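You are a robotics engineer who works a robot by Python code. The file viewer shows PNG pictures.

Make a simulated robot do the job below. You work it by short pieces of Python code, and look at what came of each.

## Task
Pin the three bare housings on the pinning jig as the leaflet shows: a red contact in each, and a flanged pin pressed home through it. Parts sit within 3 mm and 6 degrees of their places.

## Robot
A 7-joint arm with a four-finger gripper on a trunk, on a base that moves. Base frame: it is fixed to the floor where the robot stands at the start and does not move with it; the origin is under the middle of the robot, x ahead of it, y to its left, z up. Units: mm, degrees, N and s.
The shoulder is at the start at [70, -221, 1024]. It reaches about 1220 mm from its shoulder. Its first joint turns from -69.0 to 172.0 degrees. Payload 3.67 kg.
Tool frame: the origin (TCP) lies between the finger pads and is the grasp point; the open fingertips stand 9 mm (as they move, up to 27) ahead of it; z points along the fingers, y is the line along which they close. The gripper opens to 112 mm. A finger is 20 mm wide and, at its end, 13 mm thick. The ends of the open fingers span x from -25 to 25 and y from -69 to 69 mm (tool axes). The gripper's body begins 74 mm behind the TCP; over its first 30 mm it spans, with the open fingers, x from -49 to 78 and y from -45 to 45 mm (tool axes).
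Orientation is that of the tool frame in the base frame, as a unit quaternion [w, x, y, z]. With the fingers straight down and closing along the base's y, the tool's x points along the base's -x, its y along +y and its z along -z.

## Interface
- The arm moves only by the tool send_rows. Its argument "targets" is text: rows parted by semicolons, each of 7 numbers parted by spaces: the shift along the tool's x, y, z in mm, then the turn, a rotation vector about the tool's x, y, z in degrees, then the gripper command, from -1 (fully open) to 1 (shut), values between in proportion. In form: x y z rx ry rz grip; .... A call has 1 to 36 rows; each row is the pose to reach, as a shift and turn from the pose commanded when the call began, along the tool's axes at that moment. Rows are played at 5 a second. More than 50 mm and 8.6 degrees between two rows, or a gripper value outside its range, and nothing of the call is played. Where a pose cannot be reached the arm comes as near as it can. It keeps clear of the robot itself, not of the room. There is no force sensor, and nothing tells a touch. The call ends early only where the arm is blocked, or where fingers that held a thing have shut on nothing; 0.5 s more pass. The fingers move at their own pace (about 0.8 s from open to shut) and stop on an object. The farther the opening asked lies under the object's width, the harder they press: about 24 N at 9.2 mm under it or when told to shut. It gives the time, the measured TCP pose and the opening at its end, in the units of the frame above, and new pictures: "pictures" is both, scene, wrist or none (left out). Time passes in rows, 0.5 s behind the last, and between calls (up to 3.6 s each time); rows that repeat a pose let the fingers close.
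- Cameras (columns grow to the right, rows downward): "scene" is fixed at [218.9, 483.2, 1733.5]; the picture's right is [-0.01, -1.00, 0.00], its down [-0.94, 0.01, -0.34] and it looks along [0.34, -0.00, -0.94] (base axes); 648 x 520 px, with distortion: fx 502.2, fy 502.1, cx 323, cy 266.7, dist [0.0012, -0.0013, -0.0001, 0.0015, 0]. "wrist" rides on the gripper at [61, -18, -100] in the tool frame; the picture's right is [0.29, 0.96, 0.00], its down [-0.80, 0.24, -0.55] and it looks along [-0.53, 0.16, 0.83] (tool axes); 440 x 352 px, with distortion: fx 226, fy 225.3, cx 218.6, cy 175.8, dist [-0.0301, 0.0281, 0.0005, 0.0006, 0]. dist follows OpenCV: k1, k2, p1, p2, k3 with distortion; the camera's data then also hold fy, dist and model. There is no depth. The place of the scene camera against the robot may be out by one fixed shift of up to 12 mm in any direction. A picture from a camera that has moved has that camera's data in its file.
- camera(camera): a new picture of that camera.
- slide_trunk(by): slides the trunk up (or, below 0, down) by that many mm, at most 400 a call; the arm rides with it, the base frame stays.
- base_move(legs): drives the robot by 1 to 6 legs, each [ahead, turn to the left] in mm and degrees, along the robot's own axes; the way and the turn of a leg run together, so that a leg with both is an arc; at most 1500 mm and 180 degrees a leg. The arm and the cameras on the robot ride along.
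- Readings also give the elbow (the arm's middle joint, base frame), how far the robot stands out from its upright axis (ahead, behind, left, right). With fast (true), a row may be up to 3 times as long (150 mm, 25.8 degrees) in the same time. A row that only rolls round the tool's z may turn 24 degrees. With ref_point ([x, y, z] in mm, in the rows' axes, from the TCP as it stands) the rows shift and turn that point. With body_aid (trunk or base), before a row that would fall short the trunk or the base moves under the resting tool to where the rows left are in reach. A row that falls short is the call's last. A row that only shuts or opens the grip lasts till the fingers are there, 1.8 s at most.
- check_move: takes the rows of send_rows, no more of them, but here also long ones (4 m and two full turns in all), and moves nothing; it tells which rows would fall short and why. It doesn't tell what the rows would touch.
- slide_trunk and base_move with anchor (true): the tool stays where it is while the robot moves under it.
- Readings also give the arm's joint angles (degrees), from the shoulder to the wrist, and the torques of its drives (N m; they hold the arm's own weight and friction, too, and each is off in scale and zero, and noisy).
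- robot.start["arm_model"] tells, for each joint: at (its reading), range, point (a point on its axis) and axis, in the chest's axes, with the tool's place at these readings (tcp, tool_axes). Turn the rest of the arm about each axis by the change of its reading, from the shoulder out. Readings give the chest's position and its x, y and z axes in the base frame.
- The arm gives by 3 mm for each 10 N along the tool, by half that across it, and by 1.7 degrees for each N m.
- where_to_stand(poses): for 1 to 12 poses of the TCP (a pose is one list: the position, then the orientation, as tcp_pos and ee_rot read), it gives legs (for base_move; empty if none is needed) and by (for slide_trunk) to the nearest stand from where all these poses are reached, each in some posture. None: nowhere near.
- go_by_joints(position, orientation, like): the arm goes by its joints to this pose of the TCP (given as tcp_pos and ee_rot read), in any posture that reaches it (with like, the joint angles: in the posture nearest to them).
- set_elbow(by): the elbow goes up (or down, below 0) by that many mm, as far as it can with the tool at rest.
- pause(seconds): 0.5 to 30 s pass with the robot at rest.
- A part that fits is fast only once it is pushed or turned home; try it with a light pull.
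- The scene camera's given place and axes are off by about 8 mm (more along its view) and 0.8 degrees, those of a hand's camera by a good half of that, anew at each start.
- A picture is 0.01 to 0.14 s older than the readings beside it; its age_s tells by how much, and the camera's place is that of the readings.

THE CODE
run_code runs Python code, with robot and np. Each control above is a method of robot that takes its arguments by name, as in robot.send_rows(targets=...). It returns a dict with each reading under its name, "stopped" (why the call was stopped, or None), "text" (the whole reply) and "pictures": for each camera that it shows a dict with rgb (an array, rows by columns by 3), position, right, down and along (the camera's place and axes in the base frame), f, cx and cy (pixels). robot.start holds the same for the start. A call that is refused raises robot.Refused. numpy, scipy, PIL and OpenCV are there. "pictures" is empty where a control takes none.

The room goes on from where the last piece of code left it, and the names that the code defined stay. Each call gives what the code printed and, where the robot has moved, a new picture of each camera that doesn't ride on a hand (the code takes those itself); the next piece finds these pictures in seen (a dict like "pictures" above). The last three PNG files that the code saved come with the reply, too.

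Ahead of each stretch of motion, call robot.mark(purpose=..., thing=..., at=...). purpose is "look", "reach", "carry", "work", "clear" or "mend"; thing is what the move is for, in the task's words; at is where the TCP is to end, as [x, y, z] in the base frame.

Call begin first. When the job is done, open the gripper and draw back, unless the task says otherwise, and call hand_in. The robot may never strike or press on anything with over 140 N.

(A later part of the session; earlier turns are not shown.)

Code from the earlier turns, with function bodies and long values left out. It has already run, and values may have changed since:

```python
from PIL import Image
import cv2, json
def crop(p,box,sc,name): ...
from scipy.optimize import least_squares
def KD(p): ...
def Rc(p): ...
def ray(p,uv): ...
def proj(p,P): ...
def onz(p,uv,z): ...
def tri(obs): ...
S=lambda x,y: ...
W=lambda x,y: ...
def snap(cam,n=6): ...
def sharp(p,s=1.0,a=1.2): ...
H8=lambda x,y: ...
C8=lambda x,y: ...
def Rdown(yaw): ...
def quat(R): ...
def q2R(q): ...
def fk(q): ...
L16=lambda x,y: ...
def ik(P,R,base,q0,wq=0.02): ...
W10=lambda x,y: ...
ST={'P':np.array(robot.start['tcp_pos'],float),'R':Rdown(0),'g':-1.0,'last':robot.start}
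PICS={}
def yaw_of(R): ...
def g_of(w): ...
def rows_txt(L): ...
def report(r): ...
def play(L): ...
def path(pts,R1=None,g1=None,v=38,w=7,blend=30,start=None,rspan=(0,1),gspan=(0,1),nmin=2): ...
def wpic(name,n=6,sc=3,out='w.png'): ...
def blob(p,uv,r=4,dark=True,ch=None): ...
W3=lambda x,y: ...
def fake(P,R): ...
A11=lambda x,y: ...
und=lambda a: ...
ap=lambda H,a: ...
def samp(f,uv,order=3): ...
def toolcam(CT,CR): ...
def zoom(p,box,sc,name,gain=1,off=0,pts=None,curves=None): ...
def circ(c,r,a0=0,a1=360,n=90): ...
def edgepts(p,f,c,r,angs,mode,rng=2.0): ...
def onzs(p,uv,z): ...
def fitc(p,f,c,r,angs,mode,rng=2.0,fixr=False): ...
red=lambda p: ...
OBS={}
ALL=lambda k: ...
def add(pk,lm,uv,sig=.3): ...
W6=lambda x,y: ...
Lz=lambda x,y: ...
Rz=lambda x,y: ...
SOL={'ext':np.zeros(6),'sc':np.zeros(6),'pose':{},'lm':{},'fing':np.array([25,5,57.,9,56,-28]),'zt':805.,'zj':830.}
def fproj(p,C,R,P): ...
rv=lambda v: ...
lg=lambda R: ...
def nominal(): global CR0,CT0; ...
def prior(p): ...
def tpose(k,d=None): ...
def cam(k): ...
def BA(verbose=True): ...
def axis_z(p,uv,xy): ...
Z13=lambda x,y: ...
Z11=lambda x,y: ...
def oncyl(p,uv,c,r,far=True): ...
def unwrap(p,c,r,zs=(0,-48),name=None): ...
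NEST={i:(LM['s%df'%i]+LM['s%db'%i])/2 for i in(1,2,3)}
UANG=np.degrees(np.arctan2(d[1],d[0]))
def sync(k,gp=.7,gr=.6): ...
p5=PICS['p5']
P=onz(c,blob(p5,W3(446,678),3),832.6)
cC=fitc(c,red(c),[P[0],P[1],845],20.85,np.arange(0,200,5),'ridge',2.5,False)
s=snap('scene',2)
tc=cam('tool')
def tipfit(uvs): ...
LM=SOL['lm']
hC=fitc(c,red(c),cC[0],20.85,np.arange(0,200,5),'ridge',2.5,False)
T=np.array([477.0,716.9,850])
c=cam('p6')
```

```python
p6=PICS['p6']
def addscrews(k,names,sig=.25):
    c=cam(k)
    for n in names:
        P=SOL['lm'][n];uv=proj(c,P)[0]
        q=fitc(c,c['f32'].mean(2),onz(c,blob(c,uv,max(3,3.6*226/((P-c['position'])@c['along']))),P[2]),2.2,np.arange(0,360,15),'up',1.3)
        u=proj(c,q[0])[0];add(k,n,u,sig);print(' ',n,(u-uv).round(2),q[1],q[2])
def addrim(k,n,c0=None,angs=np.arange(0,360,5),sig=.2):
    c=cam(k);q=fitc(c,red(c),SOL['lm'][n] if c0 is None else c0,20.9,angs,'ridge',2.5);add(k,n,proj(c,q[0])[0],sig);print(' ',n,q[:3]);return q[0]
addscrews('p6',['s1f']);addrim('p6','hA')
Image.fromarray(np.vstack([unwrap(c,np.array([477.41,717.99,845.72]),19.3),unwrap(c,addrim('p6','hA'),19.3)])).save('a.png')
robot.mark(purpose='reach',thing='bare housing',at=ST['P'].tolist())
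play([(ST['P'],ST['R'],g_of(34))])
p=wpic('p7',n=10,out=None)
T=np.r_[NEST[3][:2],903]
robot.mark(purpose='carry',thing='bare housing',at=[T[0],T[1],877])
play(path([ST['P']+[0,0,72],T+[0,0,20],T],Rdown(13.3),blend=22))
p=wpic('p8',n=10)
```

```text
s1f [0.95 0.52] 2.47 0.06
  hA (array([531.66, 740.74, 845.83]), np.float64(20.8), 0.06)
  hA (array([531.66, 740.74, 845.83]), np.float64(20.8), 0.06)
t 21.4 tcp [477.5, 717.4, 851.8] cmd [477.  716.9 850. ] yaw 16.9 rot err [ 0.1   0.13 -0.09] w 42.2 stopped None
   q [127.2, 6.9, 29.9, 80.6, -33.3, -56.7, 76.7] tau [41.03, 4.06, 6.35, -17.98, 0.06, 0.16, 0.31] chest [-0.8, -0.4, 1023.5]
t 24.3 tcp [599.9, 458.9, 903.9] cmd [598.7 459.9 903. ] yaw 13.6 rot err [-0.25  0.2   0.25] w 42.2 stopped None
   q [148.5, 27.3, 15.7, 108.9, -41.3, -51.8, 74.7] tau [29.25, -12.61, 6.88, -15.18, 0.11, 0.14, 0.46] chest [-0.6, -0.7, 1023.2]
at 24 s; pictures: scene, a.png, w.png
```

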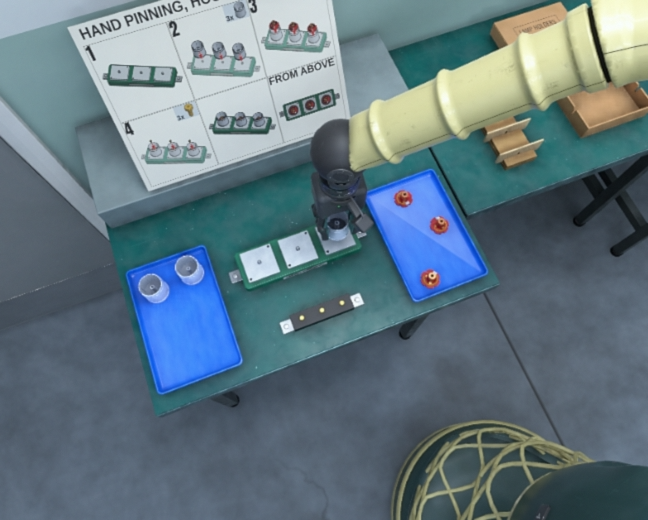

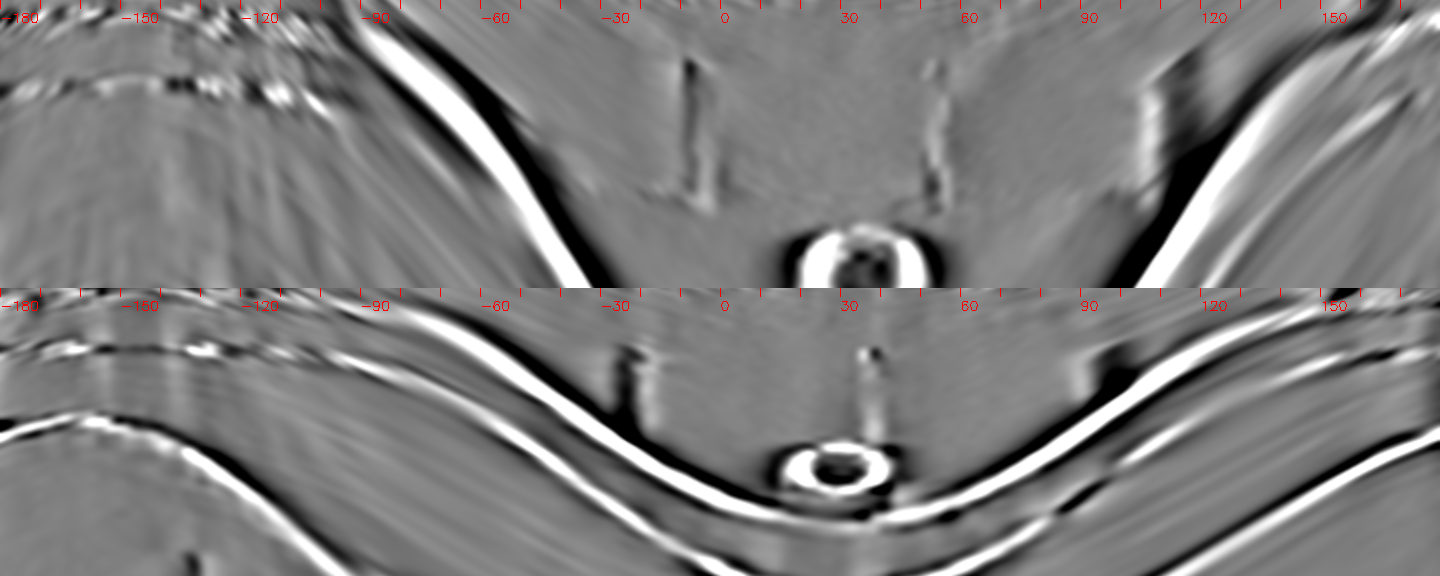

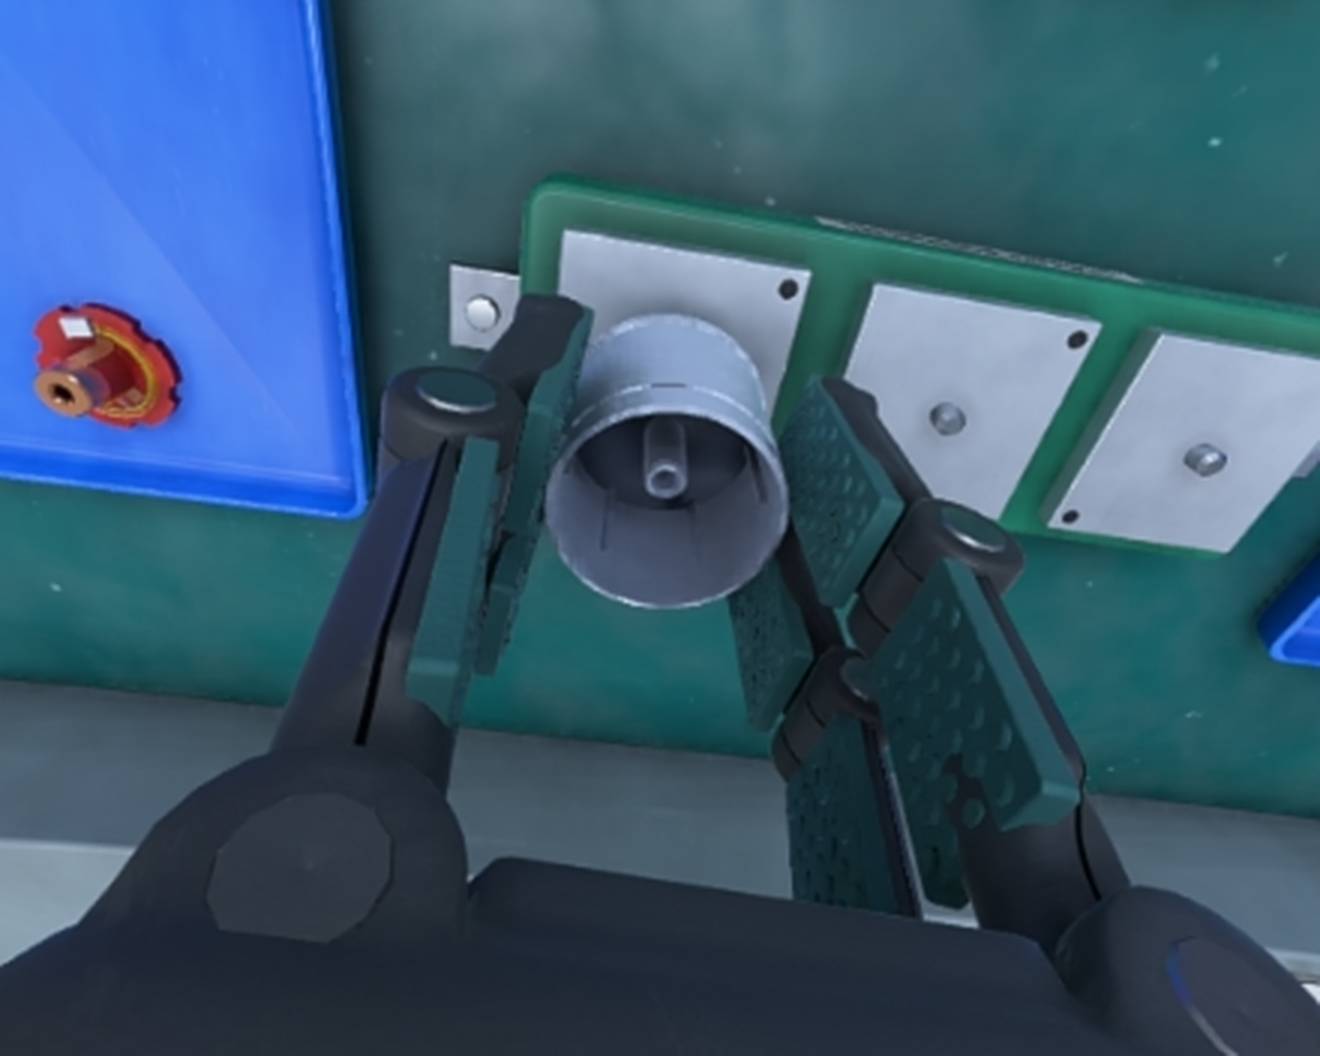

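```python
from scipy.ndimage import maximum_filter, minimum_filter
p8=PICS['p8'];addscrews('p8',['s3f','s2f','s1b']);add('p8','c3',blob(p8,W3(61,393),5),.6)
def specks(k):
    p=PICS[k]
    if 'specks' in p: return p['specks']
    f=p['f32'];g=f.mean(2);b=cv2.medianBlur(p['rgb'],9).astype(float)
    green=(b[...,1]>b[...,0]+12)&(abs(b[...,1]-b[...,2])<16)&(b[...,1]>72)
    ok=minimum_filter(green.astype(np.uint8),11)>0;ok[:5]=ok[-5:]=False;ok[:,:5]=ok[:,-5:]=False
    d=cv2.GaussianBlur(g,(0,0),.8)-cv2.GaussianBlur(g,(0,0),2.5);ys,xs=np.nonzero((d==maximum_filter(d,7))&(d>4.5)&ok)
    p['specks']=np.array([blob(p,(x,y),3,False) for x,y in zip(xs,ys)]).reshape(-1,2);return p['specks']
def matchspecks(tol=2.2):
    for k in [k for k in OBS if k[1][0]=='t']: del OBS[k]
    for k in [k for k in SOL['lm'] if k[0]=='t']: del SOL['lm'][k]
    C=[]
    for k in sorted({k[0] for k in OBS}-{'s'},key=lambda k:PICS[k]['tcp'][2]):
        uv=specks(k)
        if not len(uv) or k=='p0': continue
        for u,P in zip(uv,onzs(cam(k),uv,SOL['zt'])):
            ds=[np.linalg.norm(P-np.mean([m[2] for m in cl],0)) for cl in C]
            if ds and min(ds)<tol:
                if k not in [m[0] for m in C[int(np.argmin(ds))]]: C[int(np.argmin(ds))].append((k,u,P))
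            else: C.append([(k,u,P)])
    C=sorted([cl for cl in C if len({m[0] for m in cl}-{'p2'})>1],key=lambda cl:-len(cl))[:40]
    for i,cl in enumerate(C):
        for k,u,P in cl: add(k,'t%d'%i,u,.35)
    print(len(C),'specks',sum(len(c) for c in C))
BA(False)
for z in (792,795,798,801,804):
    SOL['zt']=z;matchspecks(1.5)
SOL['zt']=798;matchspecks();BA()
```

```text
s3f [0.18 0.82] 2.4 0.04
  s2f [-0.1   0.44] 2.41 0.07
  s1b [0.02 0.16] 2.35 0.05
chi2 22.5 dof 103 ext [ 0.54 -2.31  3.64 -0.26 -0.48  0.09] +- [0.54 0.33 1.02 0.11 0.16 0.09] 
sc [-4.28  5.6  -0.95 -0.1   0.33  0.27] fing [ 25.06   5.07  56.27   8.88  57.1  -36.04] zt,zj [805.   826.71] [50.    1.16]
bad {}
6 specks 16
11 specks 28
20 specks 55
15 specks 41
4 specks 11
21 specks 61
chi2 40.7 dof 183 ext [ 0.86 -2.36  3.88 -0.27 -0.67  0.07] +- [0.5  0.25 0.99 0.07 0.08 0.06] 
sc [-3.77  3.54 -0.28 -0.    0.36  0.34] fing [ 25.1    5.08  56.25   8.88  57.2  -35.81] zt,zj [798.7 826.8] [1.07 1.1 ]
bad {}
p2 [-0.03  0.39 -0.68 -0.06 -0.02  0.04] vs cmd [ 3.63 -5.13  0.02] [ 0.31  0.28 -0.48]
p3 [ 0.48  0.23 -0.1   0.01 -0.09 -0.  ] vs cmd [-1.56  1.86 -0.19] [ 0.04  0.1  -0.06]
p4 [ 0.08  0.05  0.2   0.02 -0.04 -0.05] vs cmd [-1.73  1.02  1.57] [0.27 0.36 0.16]
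p5 [-0.01 -0.    0.06  0.02 -0.04  0.03] vs cmd [ 0.35  0.72 -0.98] [ 0.   -0.3   0.21]
p6 [-0.19 -0.26 -0.03 -0.   -0.02 -0.02] vs cmd [-0.34 -0.06  1.55] [ 0.1   0.05 -0.13]
p8 [-0.1  -0.51  0.08  0.01  0.04 -0.04] vs cmd [ 0.54 -1.38  1.77] [-0.18  0.22  0.15]
s3f [566.06 475.36 826.8 ] [0.55 0.4  1.11]
s3b [633.09 445.02 826.8 ] [0.61 0.42 1.11]
s2f [538.42 548.54 826.8 ] [0.54 0.48 1.11]
s2b [605.55 518.07 826.8 ] [0.59 0.48 1.11]
s1f [510.92 621.53 826.79] [0.59 0.44 1.1 ]
s1b [577.89 591.22 826.79] [0.57 0.55 1.11]
c1 [516.13 277.04 824.81] [0.77 0.64 1.28]
c2 [629.91 249.53 824.81] [0.67 0.48 1.28]
c3 [689.87 318.38 824.81] [0.75 0.43 1.27]
pin3 [464.37 449.86 823.99] [0.65 0.64 1.37]
pin2 [450.46 487.41 823.99] [0.64 0.67 1.37]
pin1 [436.29 524.88 823.98] [0.63 0.69 1.37]
bR [618.13 408.9  804.01] [0.87 0.74 1.61]
bL [525.4  656.74 804.02] [1.29 0.6  1.6 ]
hC [414.88 733.44 846.75] [0.56 0.52 1.18]
hA [530.65 740.01 846.76] [0.76 0.53 1.17]
hB [494.51 804.47 846.73] [0.73 0.68 1.17]
at 24 s; pictures: none, as the robot has not moved
```

```python
def nests():
    global NEST,UANG,LM
    LM=SOL['lm'];N={i:(LM['s%df'%i]+LM['s%db'%i])/2 for i in(1,2,3)};m=np.mean(list(N.values()),0);d=(N[3]-N[1])/2;NEST={i:m+(i-2)*d for i in N};UANG=np.degrees(np.arctan2(d[1],d[0]))
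nests();print(NEST,UANG)
c=cam('p8')
zoom(p8,(295,120,425,175),11,'a.png',curves=[proj(c,circ(NEST[i],4.2)) for i in(1,2)],pts=[proj(c,NEST[i]+[0,0,h])[0] for i in(1,2) for h in(0,4,8)])
def toolpic(k):
    t=cam('tool');t['f32']=PICS[k]['f32'];t['rgb']=PICS[k]['rgb'];return t
for k in('p6','p7','p8'):
    t=toolpic(k);q=fitc(t,red(t),[0,0,5.5],20.8,np.arange(0,360,5),'ridge',2.5,True);print(k,q[:3],'post',fitc(t,red(t),q[0]+[0,0,12.4],3,np.arange(0,360,10),'ridge',1.2)[:3])
c6=cam('p6');h6=fitc(c6,red(c6),[477,717,LM['hA'][2]],20.8,np.arange(0,360,5),'ridge',2.5);print(h6[:3],tpose('p6')[0])
zoom(p6,(0,95,275,270),5,'b.png',curves=[proj(c6,circ(NEST[1],4.2))]+[proj(c6,circ(q-[0,0,45],22.6)) for q in (h6[0],LM['hA'])],pts=[proj(c6,NEST[1]+[0,0,h])[0] for h in(0,4,8)])
zoom(p8,(5,92,70,150),14,'c.png',1.3)
```

```text
{1: array([544.4 , 606.38, 826.79]), 2: array([571.99, 533.29, 826.8 ]), 3: array([599.57, 460.2 , 826.8 ])} -69.32338688763588
p6 (array([-0.4 ,  0.44,  5.23]), 20.8, 0.06) post (array([-0.36,  0.45, 17.63]), np.float64(3.1), 0.06)
p7 (array([-0.46,  0.1 ,  4.9 ]), 20.8, 0.17) post (array([-0.42,  0.05, 17.3 ]), np.float64(3.09), 0.12)
p8 (array([-0.38,  0.11,  4.64]), 20.8, 0.12) post (array([-0.33,  0.09, 17.04]), np.float64(3.12), 0.12)
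(array([476.66, 717.26, 846.76]), np.float64(20.69), 0.06) [476.66 716.84 851.55]
at 24 s; pictures: a.png, b.png, c.png
```

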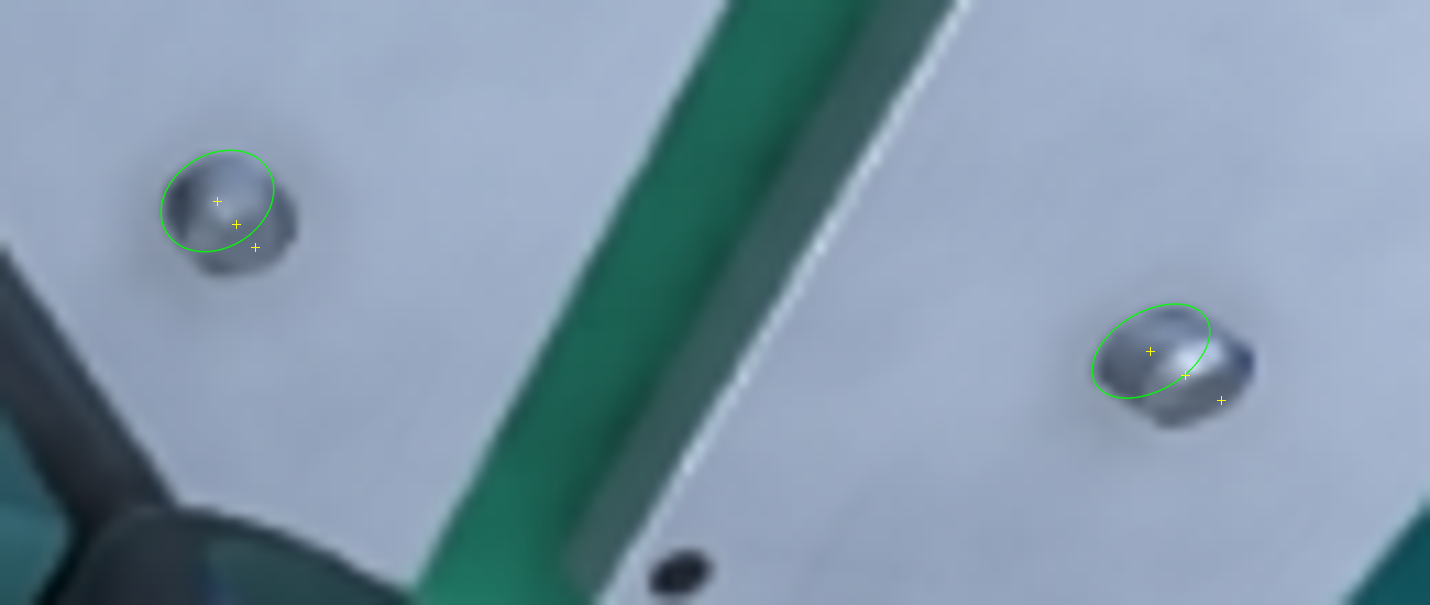

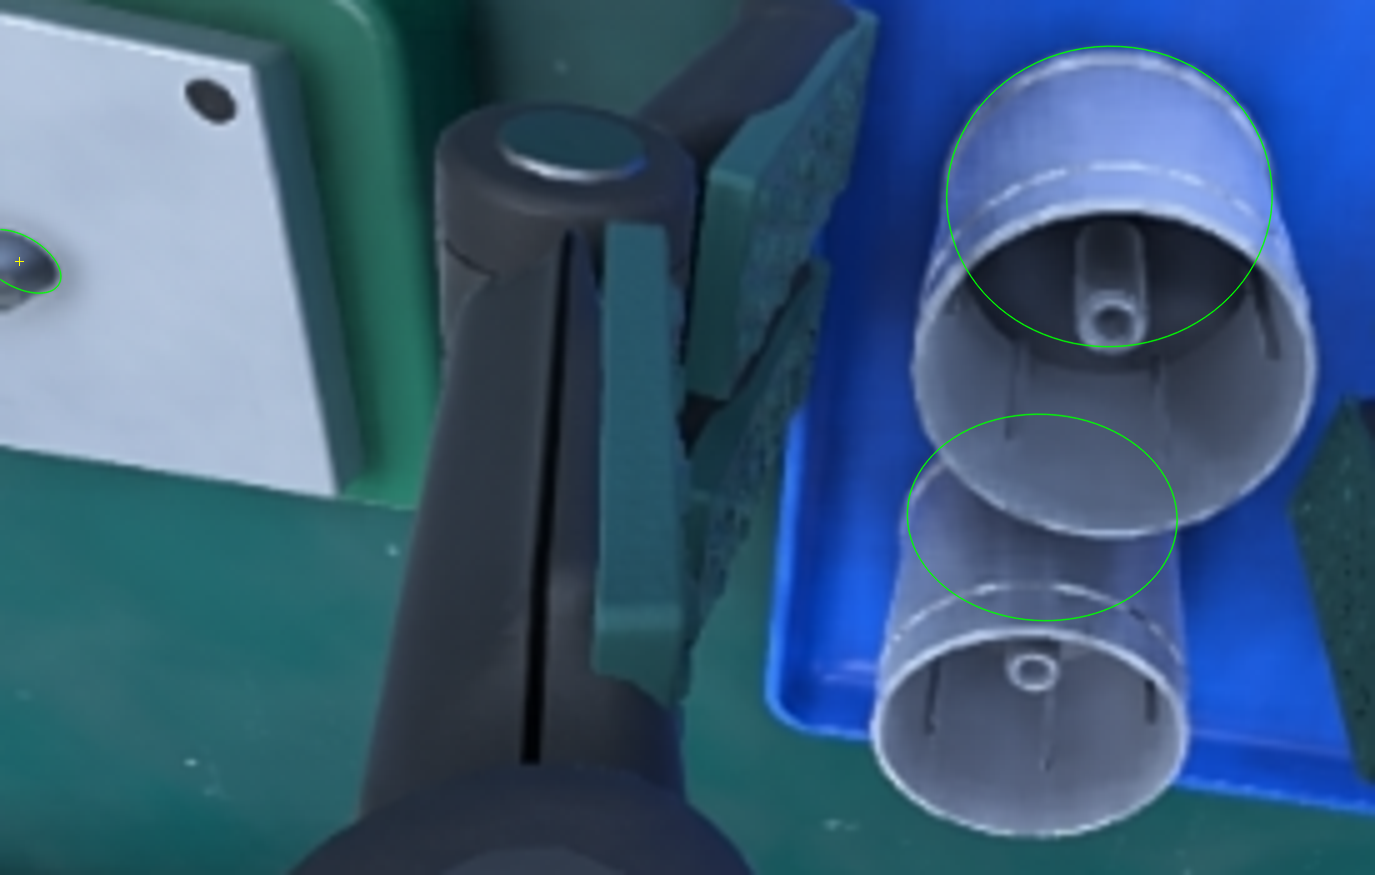

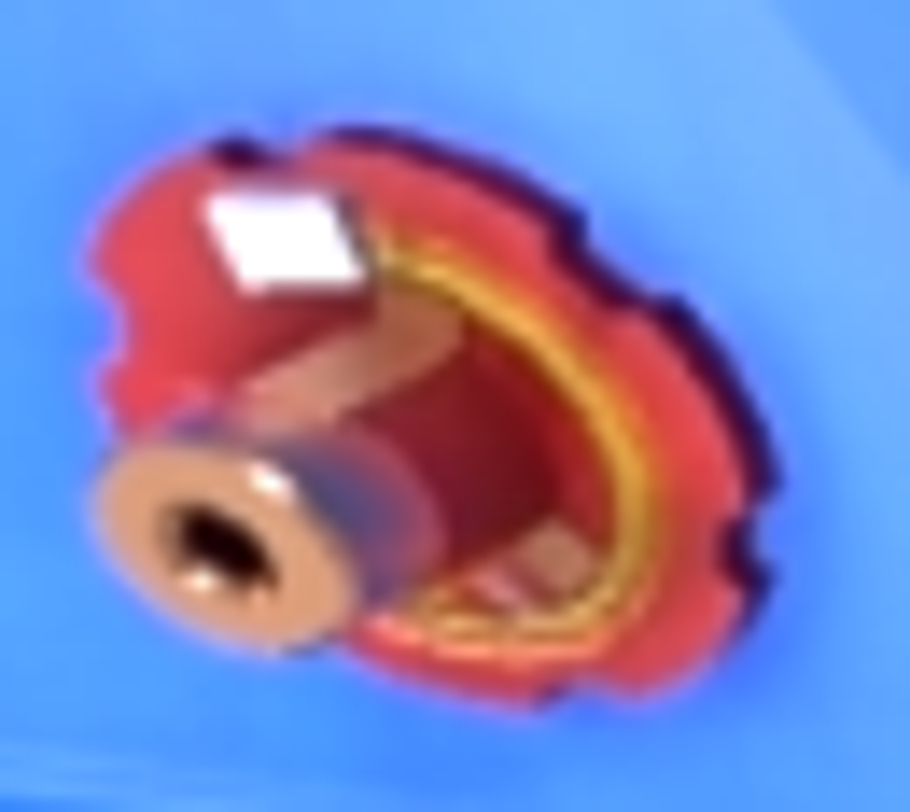

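```python
sync('p8',1,.8)
R=Rdown(13.7);T=NEST[3]-R@np.array([-.35,.1,49.6])+[0,0,-.5]
robot.mark(purpose='carry',thing='bare housing',at=T.tolist())
play(path([T+[0,0,16],T],R,v=8,blend=4))
p=wpic('p9',n=10);addscrews('p9',['s3f','s2f']);matchspecks();BA(False);nests()
t=toolpic('p9');q=fitc(t,red(t),[0,0,5.5],20.75,np.arange(0,360,5),'ridge',2.5,True);P,R=tpose('p9');print(q[:3],P,P+R@q[0]-NEST[3],lg(R@ST['R'].T))
```

```text
sync [ 0.54 -1.38  1.77] [-0.18  0.22  0.15]
t 25.6 tcp [599.3, 460.4, 874.9] cmd [599.3 460.  875.9] yaw 13.3 rot err [ 0.4  -0.41 -0.37] w 42.2 stopped None
   q [146.6, 26.3, 14.7, 109.7, -42.3, -48.0, 75.5] tau [29.81, -11.08, 7.31, -14.91, 0.02, 0.12, 0.32] chest [-0.7, -0.6, 1023.3]
  s3f [0.26 0.53] 2.45 0.06
  s2f [-0.16  0.5 ] 2.41 0.06
39 specks 104
chi2 137.6 dof 237 ext [ 0.9  -2.44  3.85 -0.27 -0.68  0.06] +- [0.5  0.24 0.99 0.06 0.08 0.06] 
sc [-4.    3.09 -0.32  0.02  0.34  0.34] fing [ 25.11   5.08  56.27   8.87  57.23 -35.82] zt,zj [798.78 826.78] [1.06 1.09]
bad {('p8', 't11'): [-2.1, -0.1], ('p8', 't28'): [-1.5, 0.2]}
(array([-0.35,  0.1 ,  4.53]), 20.75, 0.18) [599.17 460.26 875.32] [-0.1   0.25 44.01] [ 0.34 -0.38 -0.3 ]
at 26 s; pictures: scene, w.png
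```

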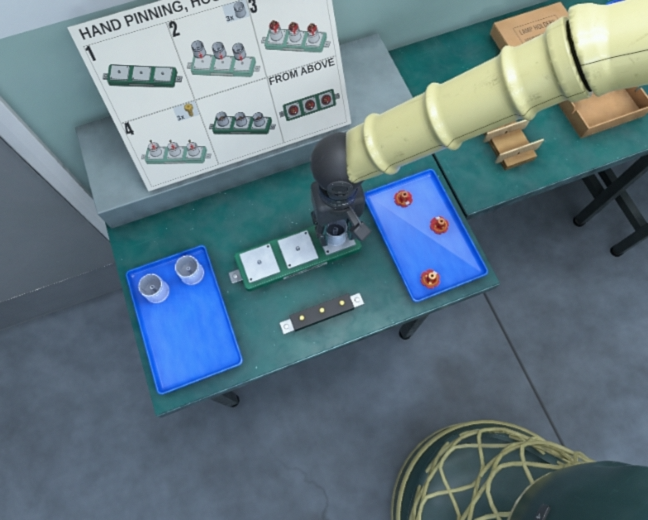

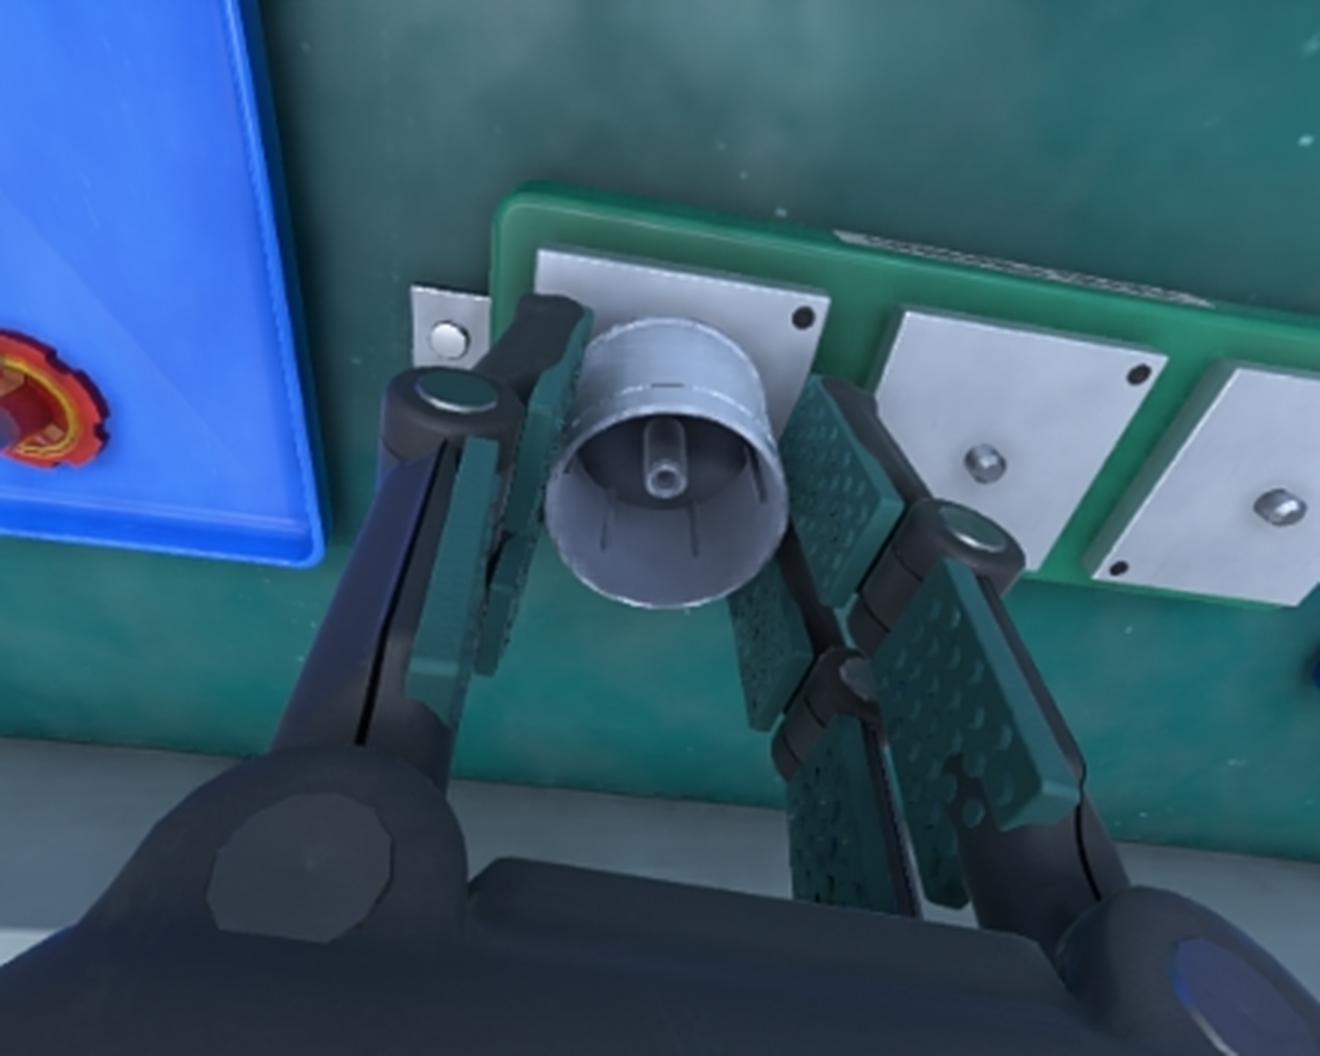

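```python
def locate(k,screws,verbose=True):
    # pose of one picture against the fixed map
    addscrews(k,screws);p=PICS[k];uvs=specks(k);TL=[l for l in SOL['lm'] if l[0]=='t']
    for it in range(2):
        for o in [o for o in OBS if o[0]==k and o[1][0]=='t']: del OBS[o]
        if len(uvs):
            for u,P in zip(uvs,onzs(cam(k),uvs,SOL['zt'])):
                ds=[np.linalg.norm(P-SOL['lm'][l]) for l in TL]
                if min(ds)<(2.0,1.2)[it]: add(k,TL[int(np.argmin(ds))],u,.35)
        ks=[o for o in OBS if o[0]==k and o[1] in SOL['lm']];X=np.array([SOL['lm'][o[1]] for o in ks]);U=np.array([OBS[o][0] for o in ks]);Sg=np.array([OBS[o][1] for o in ks])[:,None]
        def f(d):
            SOL['pose'][k]=d;c=cam(k);return np.r_[((fproj(p,c['position'],Rc(c),X)-U)/Sg).ravel(),d/[.5,.5,.5,.12,.12,.12]]
        if len(ks): r=least_squares(f,np.zeros(6),loss='soft_l1',f_scale=2);SOL['pose'][k]=r.x
    P,R=tpose(k);print(' pose',k,len(ks),'marks',P,'vs cmd',P-p['cmdP'],lg(R@p['cmdR'].T));return P,R
def heldrim(k):
    t=toolpic(k);return fitc(t,red(t),[0,0,5],20.75,np.arange(0,360,5),'ridge',2.5,True)[0]
robot.mark(purpose='work',thing='bare housing',at=(ST['P']-[0,0,2]).tolist())
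play([(ST['P']-[0,0,2],ST['R'],ST['g'])])
p=wpic('p10',out=None);P,R=locate('p10',['s3f','s2f']);h=heldrim('p10');print(h,P+R@h-NEST[3])
robot.mark(purpose='clear',thing='bare housing',at=(ST['P']+[0,0,40]).tolist())
play([(ST['P'],ST['R'],g_of(62))])
p=wpic('p11',n=10);P,R=locate('p11',['s3f','s2f']);h=heldrim('p11');print(h,P+R@h-NEST[3])
Image.fromarray(unwrap(cam('p11'),P+R@h,19.3)).save('a.png')
```

```text
t 26.1 tcp [598.9, 460.6, 874.7] cmd [599.3 460.  873.9] yaw 13.3 rot err [ 0.4  -0.41 -0.37] w 42.2 stopped None
   q [146.3, 26.9, 15.3, 109.7, -43.2, -48.4, 76.3] tau [27.78, -11.83, 5.95, -13.78, -0.23, 0.14, 0.29] chest [-0.8, -0.9, 1023.8]
  s3f [0.45 0.55] 2.4 0.05
  s2f [0.01 0.6 ] 2.42 0.05
 pose p10 18 marks [598.9  460.11 875.56] vs cmd [-0.36  0.09  1.66] [ 0.29 -0.37 -0.26]
[-0.69  0.2   4.83] [-0.06  0.27 43.94]
t 26.9 tcp [599.5, 461.4, 872.7] cmd [599.3 460.  873.9] yaw 13.3 rot err [ 0.41 -0.53 -0.37] w 62.1 stopped None
   q [146.2, 26.8, 15.2, 109.7, -43.2, -48.2, 76.3] tau [30.46, -11.83, 6.68, -13.97, 0.02, 0.17, 0.35] chest [-0.7, -0.6, 1023.7]
  s3f [0.12 0.28] 2.4 0.06
  s2f [0.14 0.28] 2.42 0.06
 pose p11 16 marks [599.03 460.3  873.25] vs cmd [-0.22  0.28 -0.65] [ 0.26 -0.43 -0.29]
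[-0.19  0.15  2.4 ] [-0.41  0.28 44.07]
at 27 s; pictures: scene, w.png, a.png
```

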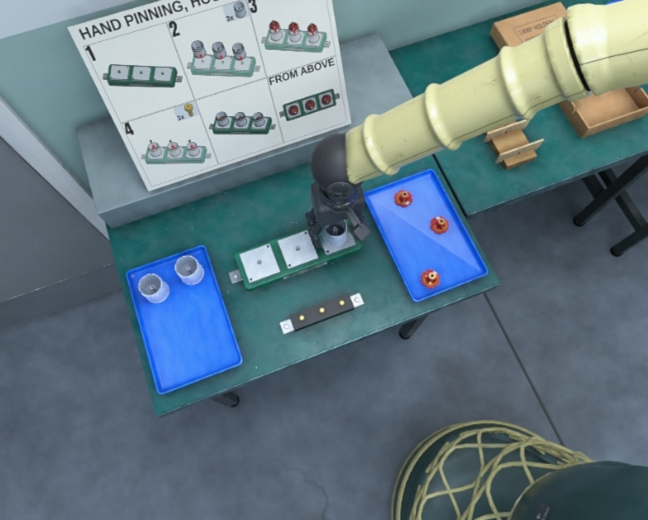

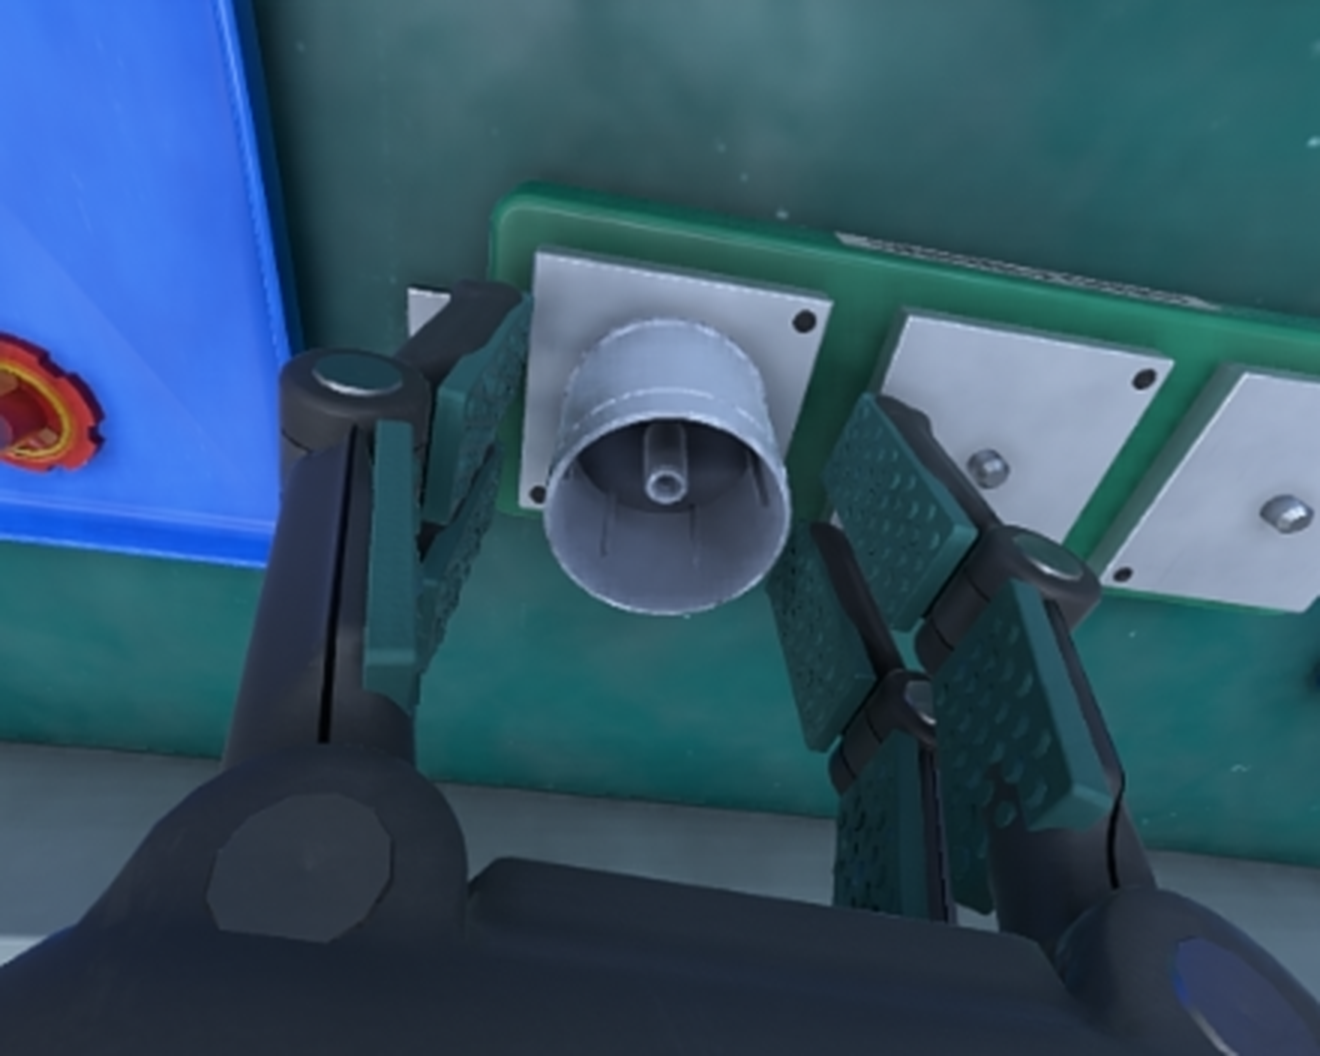

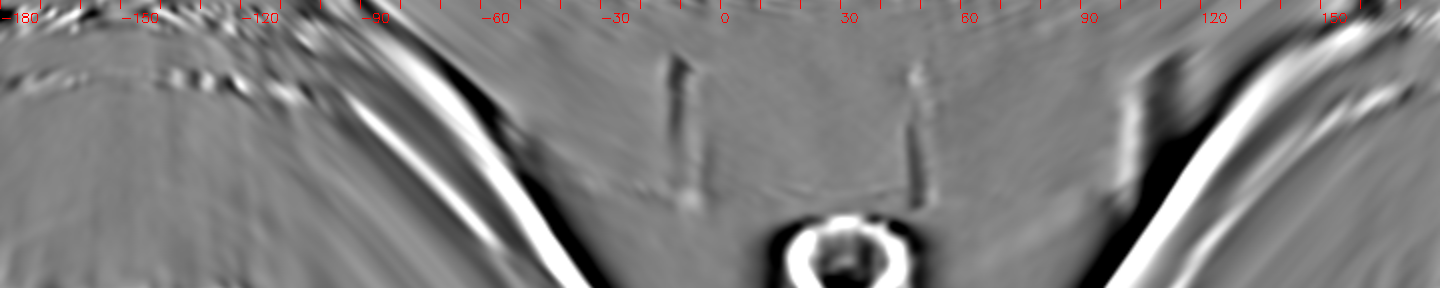

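```python
sync('p11',.7,.7)
def reach_housing(n,yaw,k):
    T=np.r_[LM[n][:2],850]
    robot.mark(purpose='reach',thing='bare housing',at=T.tolist())
    play(path([np.r_[ST['P'][:2],925],np.r_[T[:2],915],T+[0,0,36]],Rdown(yaw),blend=22,rspan=(.12,.9)))
    wpic(k,out=None);c=cam(k);q=fitc(c,red(c),LM[n],20.75,np.arange(0,360,5),'ridge',2.5);print(q[:3],LM[n])
    if q[2]>.2 or np.linalg.norm(q[0]-LM[n])>2.5 or abs(q[1]-20.75)>.5:
        crop(PICS[k],(0,0,440,352),3,'w.png');return False
    add(k,n,proj(c,q[0])[0],.2);locate(k,[]);sync(k,.8,.5)
    play(path([T],Rdown(yaw),v=20));wpic(k+'b',sc=2);print(heldrim(k+'b'));return True
reach_housing('hA',5,'p12')
```

```text
sync [-0.22  0.28 -0.65] [ 0.26 -0.43 -0.29]
t 29.9 tcp [530.7, 741.1, 886.6] cmd [530.7 740.  886. ] yaw 4.9 rot err [-0.01  0.23 -0.07] w 62.1 stopped None
   q [126.2, 6.9, 27.9, 71.9, -29.7, -62.3, 81.6] tau [42.72, 4.09, 5.36, -18.64, -0.1, 0.22, 0.39] chest [-0.9, -0.3, 1023.7]
(array([531.  , 740.82, 846.81]), np.float64(20.81), 0.06) [530.69 740.04 846.81]
 pose p12 4 marks [530.07 739.99 886.31] vs cmd [-0.63 -0.05  0.31] [-0.02  0.2   0.07]
sync [-0.63 -0.05  0.31] [-0.02  0.2   0.07]
t 30.8 tcp [531.1, 740.4, 849.7] cmd [530.7 740.  850. ] yaw 4.9 rot err [-0.01  0.23 -0.07] w 62.1 stopped None
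   q [124.2, 6.4, 26.9, 72.4, -29.7, -59.5, 81.6] tau [43.94, 3.85, 5.69, -18.21, -0.05, 0.24, 0.33] chest [-0.7, -0.3, 1023.8]
[-0.24  0.21  2.57]
at 31 s; pictures: scene, w.png
```

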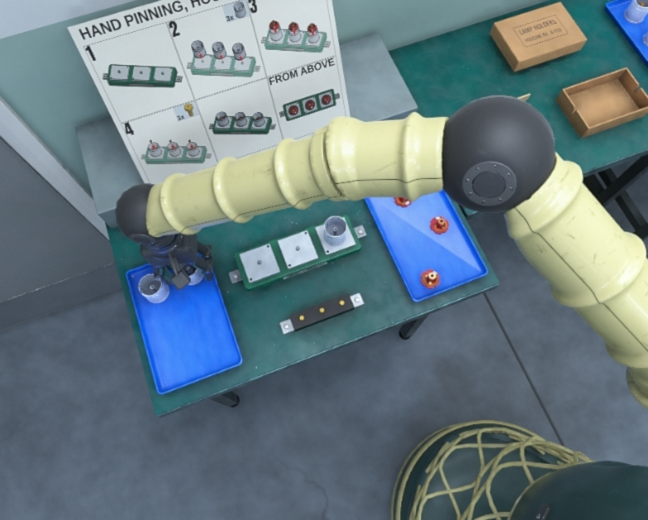

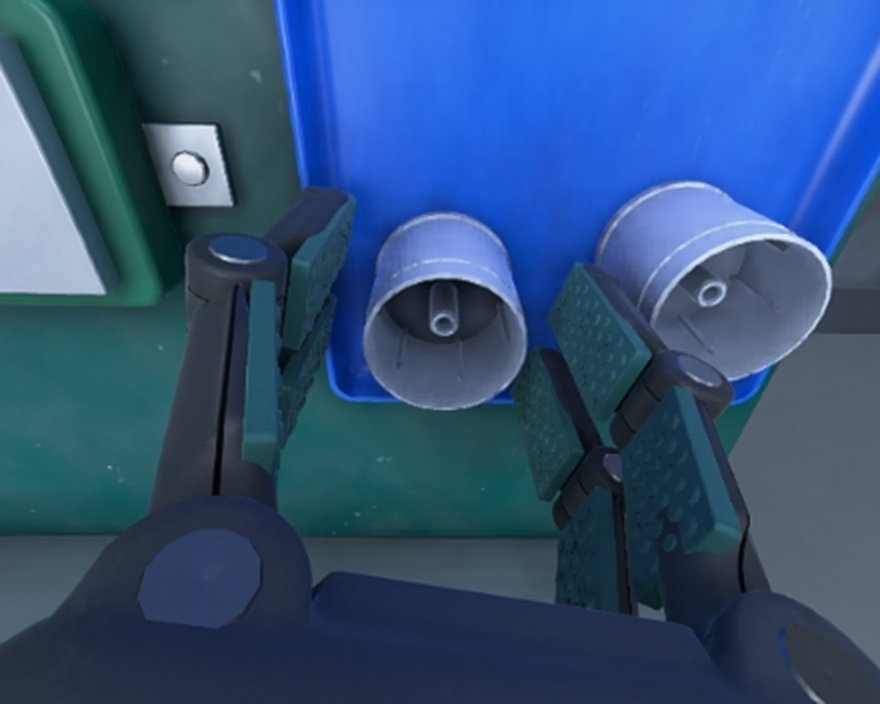

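```python
addrim('p12b','hA');addrim('p12b','hB',angs=np.arange(30,270,5))
def carry_housing(i,yaw,k):
    play([(ST['P'],ST['R'],g_of(34))])
    T=np.r_[NEST[i][:2],893]
    robot.mark(purpose='carry',thing='bare housing',at=[T[0],T[1],874])
    play(path([ST['P']+[0,0,68],T+[0,0,22],T],Rdown(yaw),blend=22,rspan=(.15,.9)))
    wpic(k,n=10,sc=2)
carry_housing(2,17.7,'p13')
P,R=locate('p13',['s2f','s1f']);h=heldrim('p13');print(h,P+R@h-NEST[2])
Image.fromarray(unwrap(cam('p13'),P+R@h,19.3)).save('a.png')
```

```text
hA (array([531.39, 739.95, 846.81]), np.float64(20.74), 0.11)
  hB (array([495.23, 804.52, 846.77]), np.float64(20.77), 0.06)
t 31.9 tcp [530.6, 739.5, 851.1] cmd [530.7 740.  850. ] yaw 4.9 rot err [-0.01  0.23 -0.07] w 42.1 stopped None
   q [124.2, 6.5, 26.9, 72.4, -29.7, -59.6, 81.6] tau [42.59, 3.55, 5.28, -18.42, -0.11, 0.17, 0.35] chest [-0.8, -0.5, 1023.8]
t 34.5 tcp [572.4, 533.4, 893.3] cmd [572.  533.3 893. ] yaw 17.6 rot err [-0.11 -0.02 -0.09] w 42.1 stopped None
   q [141.8, 22.4, 21.4, 102.0, -39.5, -52.6, 72.9] tau [32.97, -6.75, 6.65, -15.55, -0.06, 0.23, 0.34] chest [-0.8, -0.6, 1024.1]
  s2f [ 0.13 -0.38] 2.4 0.06
  s1f [ 0.78 -0.57] 2.43 0.06
 pose p13 23 marks [572.39 533.34 893.23] vs cmd [0.35 0.03 0.23] [-0.11  0.06 -0.11]
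[-0.05 -0.02  3.68] [ 0.4   0.01 62.76]
at 34 s; pictures: scene, w.png, a.png
```

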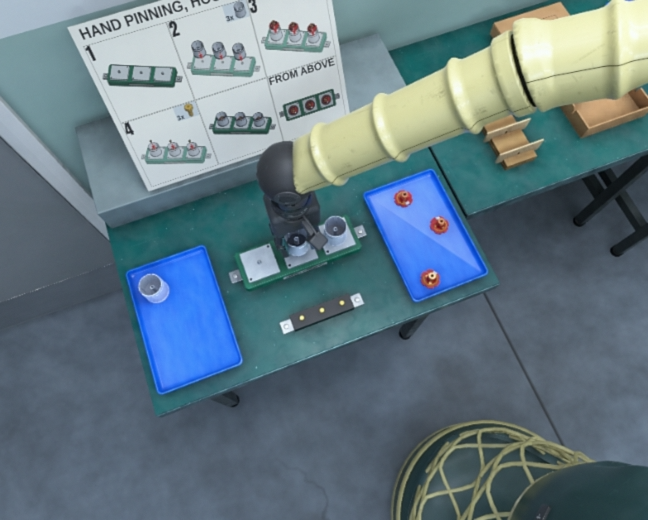

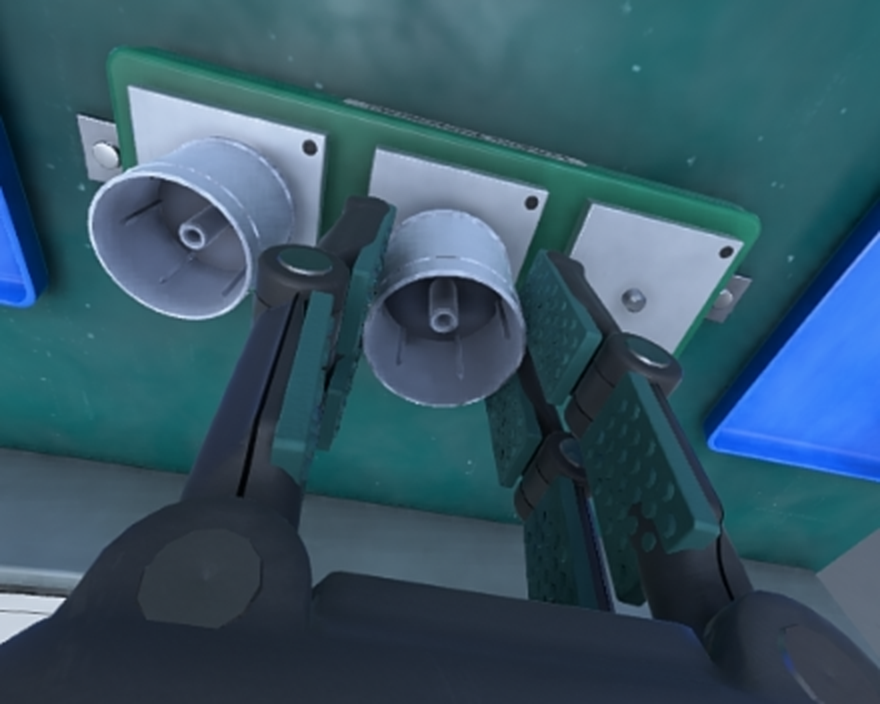

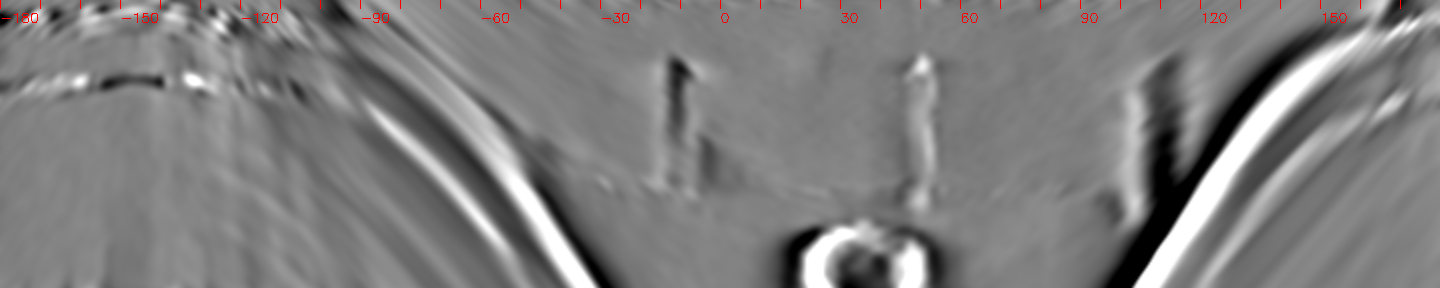

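```python
addscrews('p13',['s3f']);addrim('p13','H3',NEST[3]+[0,0,44])
def seat_housing(i,k,h,yaw,scr):
    sync(k,1,.6);R=Rdown(yaw);T=NEST[i]+[0,0,44-1.0]-R@h
    robot.mark(purpose='carry',thing='bare housing',at=T.tolist())
    play(path([T],R,v=7))
    wpic(k+'b',out=None);P,R=locate(k+'b',scr);h=heldrim(k+'b');e=P+R@h-NEST[i];print(h,e)
    if abs(e[2]-44)>1: return False
    robot.mark(purpose='clear',thing='bare housing',at=ST['P'].tolist())
    play([(ST['P'],ST['R'],g_of(58))])
    wpic(k+'c',sc=2,out='a.png');P,R=locate(k+'c',scr);h=heldrim(k+'c');print(h,P+R@h-NEST[i]);sync(k+'c');return True
if seat_housing(2,'p13',h,17.9,['s2f','s1f','s3f']): reach_housing('hB',5,'p14')
```

```text
s3f [-0.17  0.03] 2.44 0.05
  H3 (array([599.41, 460.61, 870.78]), np.float64(20.83), 0.06)
sync [0.35 0.03 0.23] [-0.11  0.06 -0.11]
t 35.6 tcp [571.9, 533.4, 873.7] cmd [572.  533.3 873.5] yaw 17.6 rot err [ 0.   -0.   -0.29] w 42.1 stopped None
   q [140.6, 21.9, 20.7, 102.5, -39.8, -50.6, 73.2] tau [32.39, -6.69, 7.0, -14.05, 0.12, 0.15, 0.29] chest [0.4, -1.2, 1023.1]
  s2f [-0.56 -0.7 ] 2.4 0.01
  s1f [-0.67 -0.96] 2.39 0.03
  s3f [ 0.07 -0.42] 2.4 0.06
 pose p13b 15 marks [571.73 533.41 874.47] vs cmd [-0.26  0.09  1.  ] [-0.01  0.02 -0.38]
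[-0.25 -0.01  3.84] [-0.08  0.16 43.84]
t 36.4 tcp [570.0, 534.7, 873.7] cmd [572.  533.3 873.5] yaw 17.8 rot err [ 0.   -0.   -0.07] w 57.9 stopped None
   q [140.5, 21.9, 20.8, 102.4, -39.8, -50.6, 73.0] tau [33.6, -6.88, 7.05, -15.46, -0.04, 0.13, 0.42] chest [0.5, -1.0, 1023.0]
  s2f [ 1.85 -0.21] 2.39 0.06
  s1f [ 2.16 -0.12] 2.42 0.06
  s3f [ 1.65 -0.3 ] 2.41 0.01
 pose p13c 16 marks [571.51 534.21 873.05] vs cmd [-0.48  0.89 -0.42] [-0.04  0.06 -0.06]
[ 0.16 -0.81  1.74] [-0.44  0.07 44.53]
sync [-0.48  0.89 -0.42] [-0.04  0.06 -0.06]
t 39.5 tcp [495.6, 806.0, 886.0] cmd [494.5 804.5 886. ] yaw 5.0 rot err [ 0.12 -0.22  0.04] w 57.9 stopped None
   q [121.1, 0.8, 29.6, 60.3, -28.1, -67.0, 81.9] tau [44.42, 5.66, 4.79, -20.71, 0.06, 0.15, 0.31] chest [-0.3, 0.3, 1023.3]
(array([496.13, 805.48, 846.77]), np.float64(20.77), 0.06) [494.53 804.51 846.77]
 pose p14 6 marks [494.5  805.07 885.47] vs cmd [-0.03  0.56 -0.53] [ 0.06 -0.19  0.11]
sync [-0.03  0.56 -0.53] [ 0.06 -0.19  0.11]
t 40.4 tcp [494.3, 805.0, 850.5] cmd [494.5 804.5 850. ] yaw 5.0 rot err [ 0.12 -0.22  0.04] w 57.9 stopped None
   q [119.3, 0.5, 28.6, 61.1, -28.1, -64.2, 82.0] tau [45.58, 5.74, 4.83, -19.39, -0.03, 0.18, 0.38] chest [-0.5, 0.4, 1023.3]
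[-0.52  0.06  3.83]
at 40 s; pictures: scene, a.png, w.png
```

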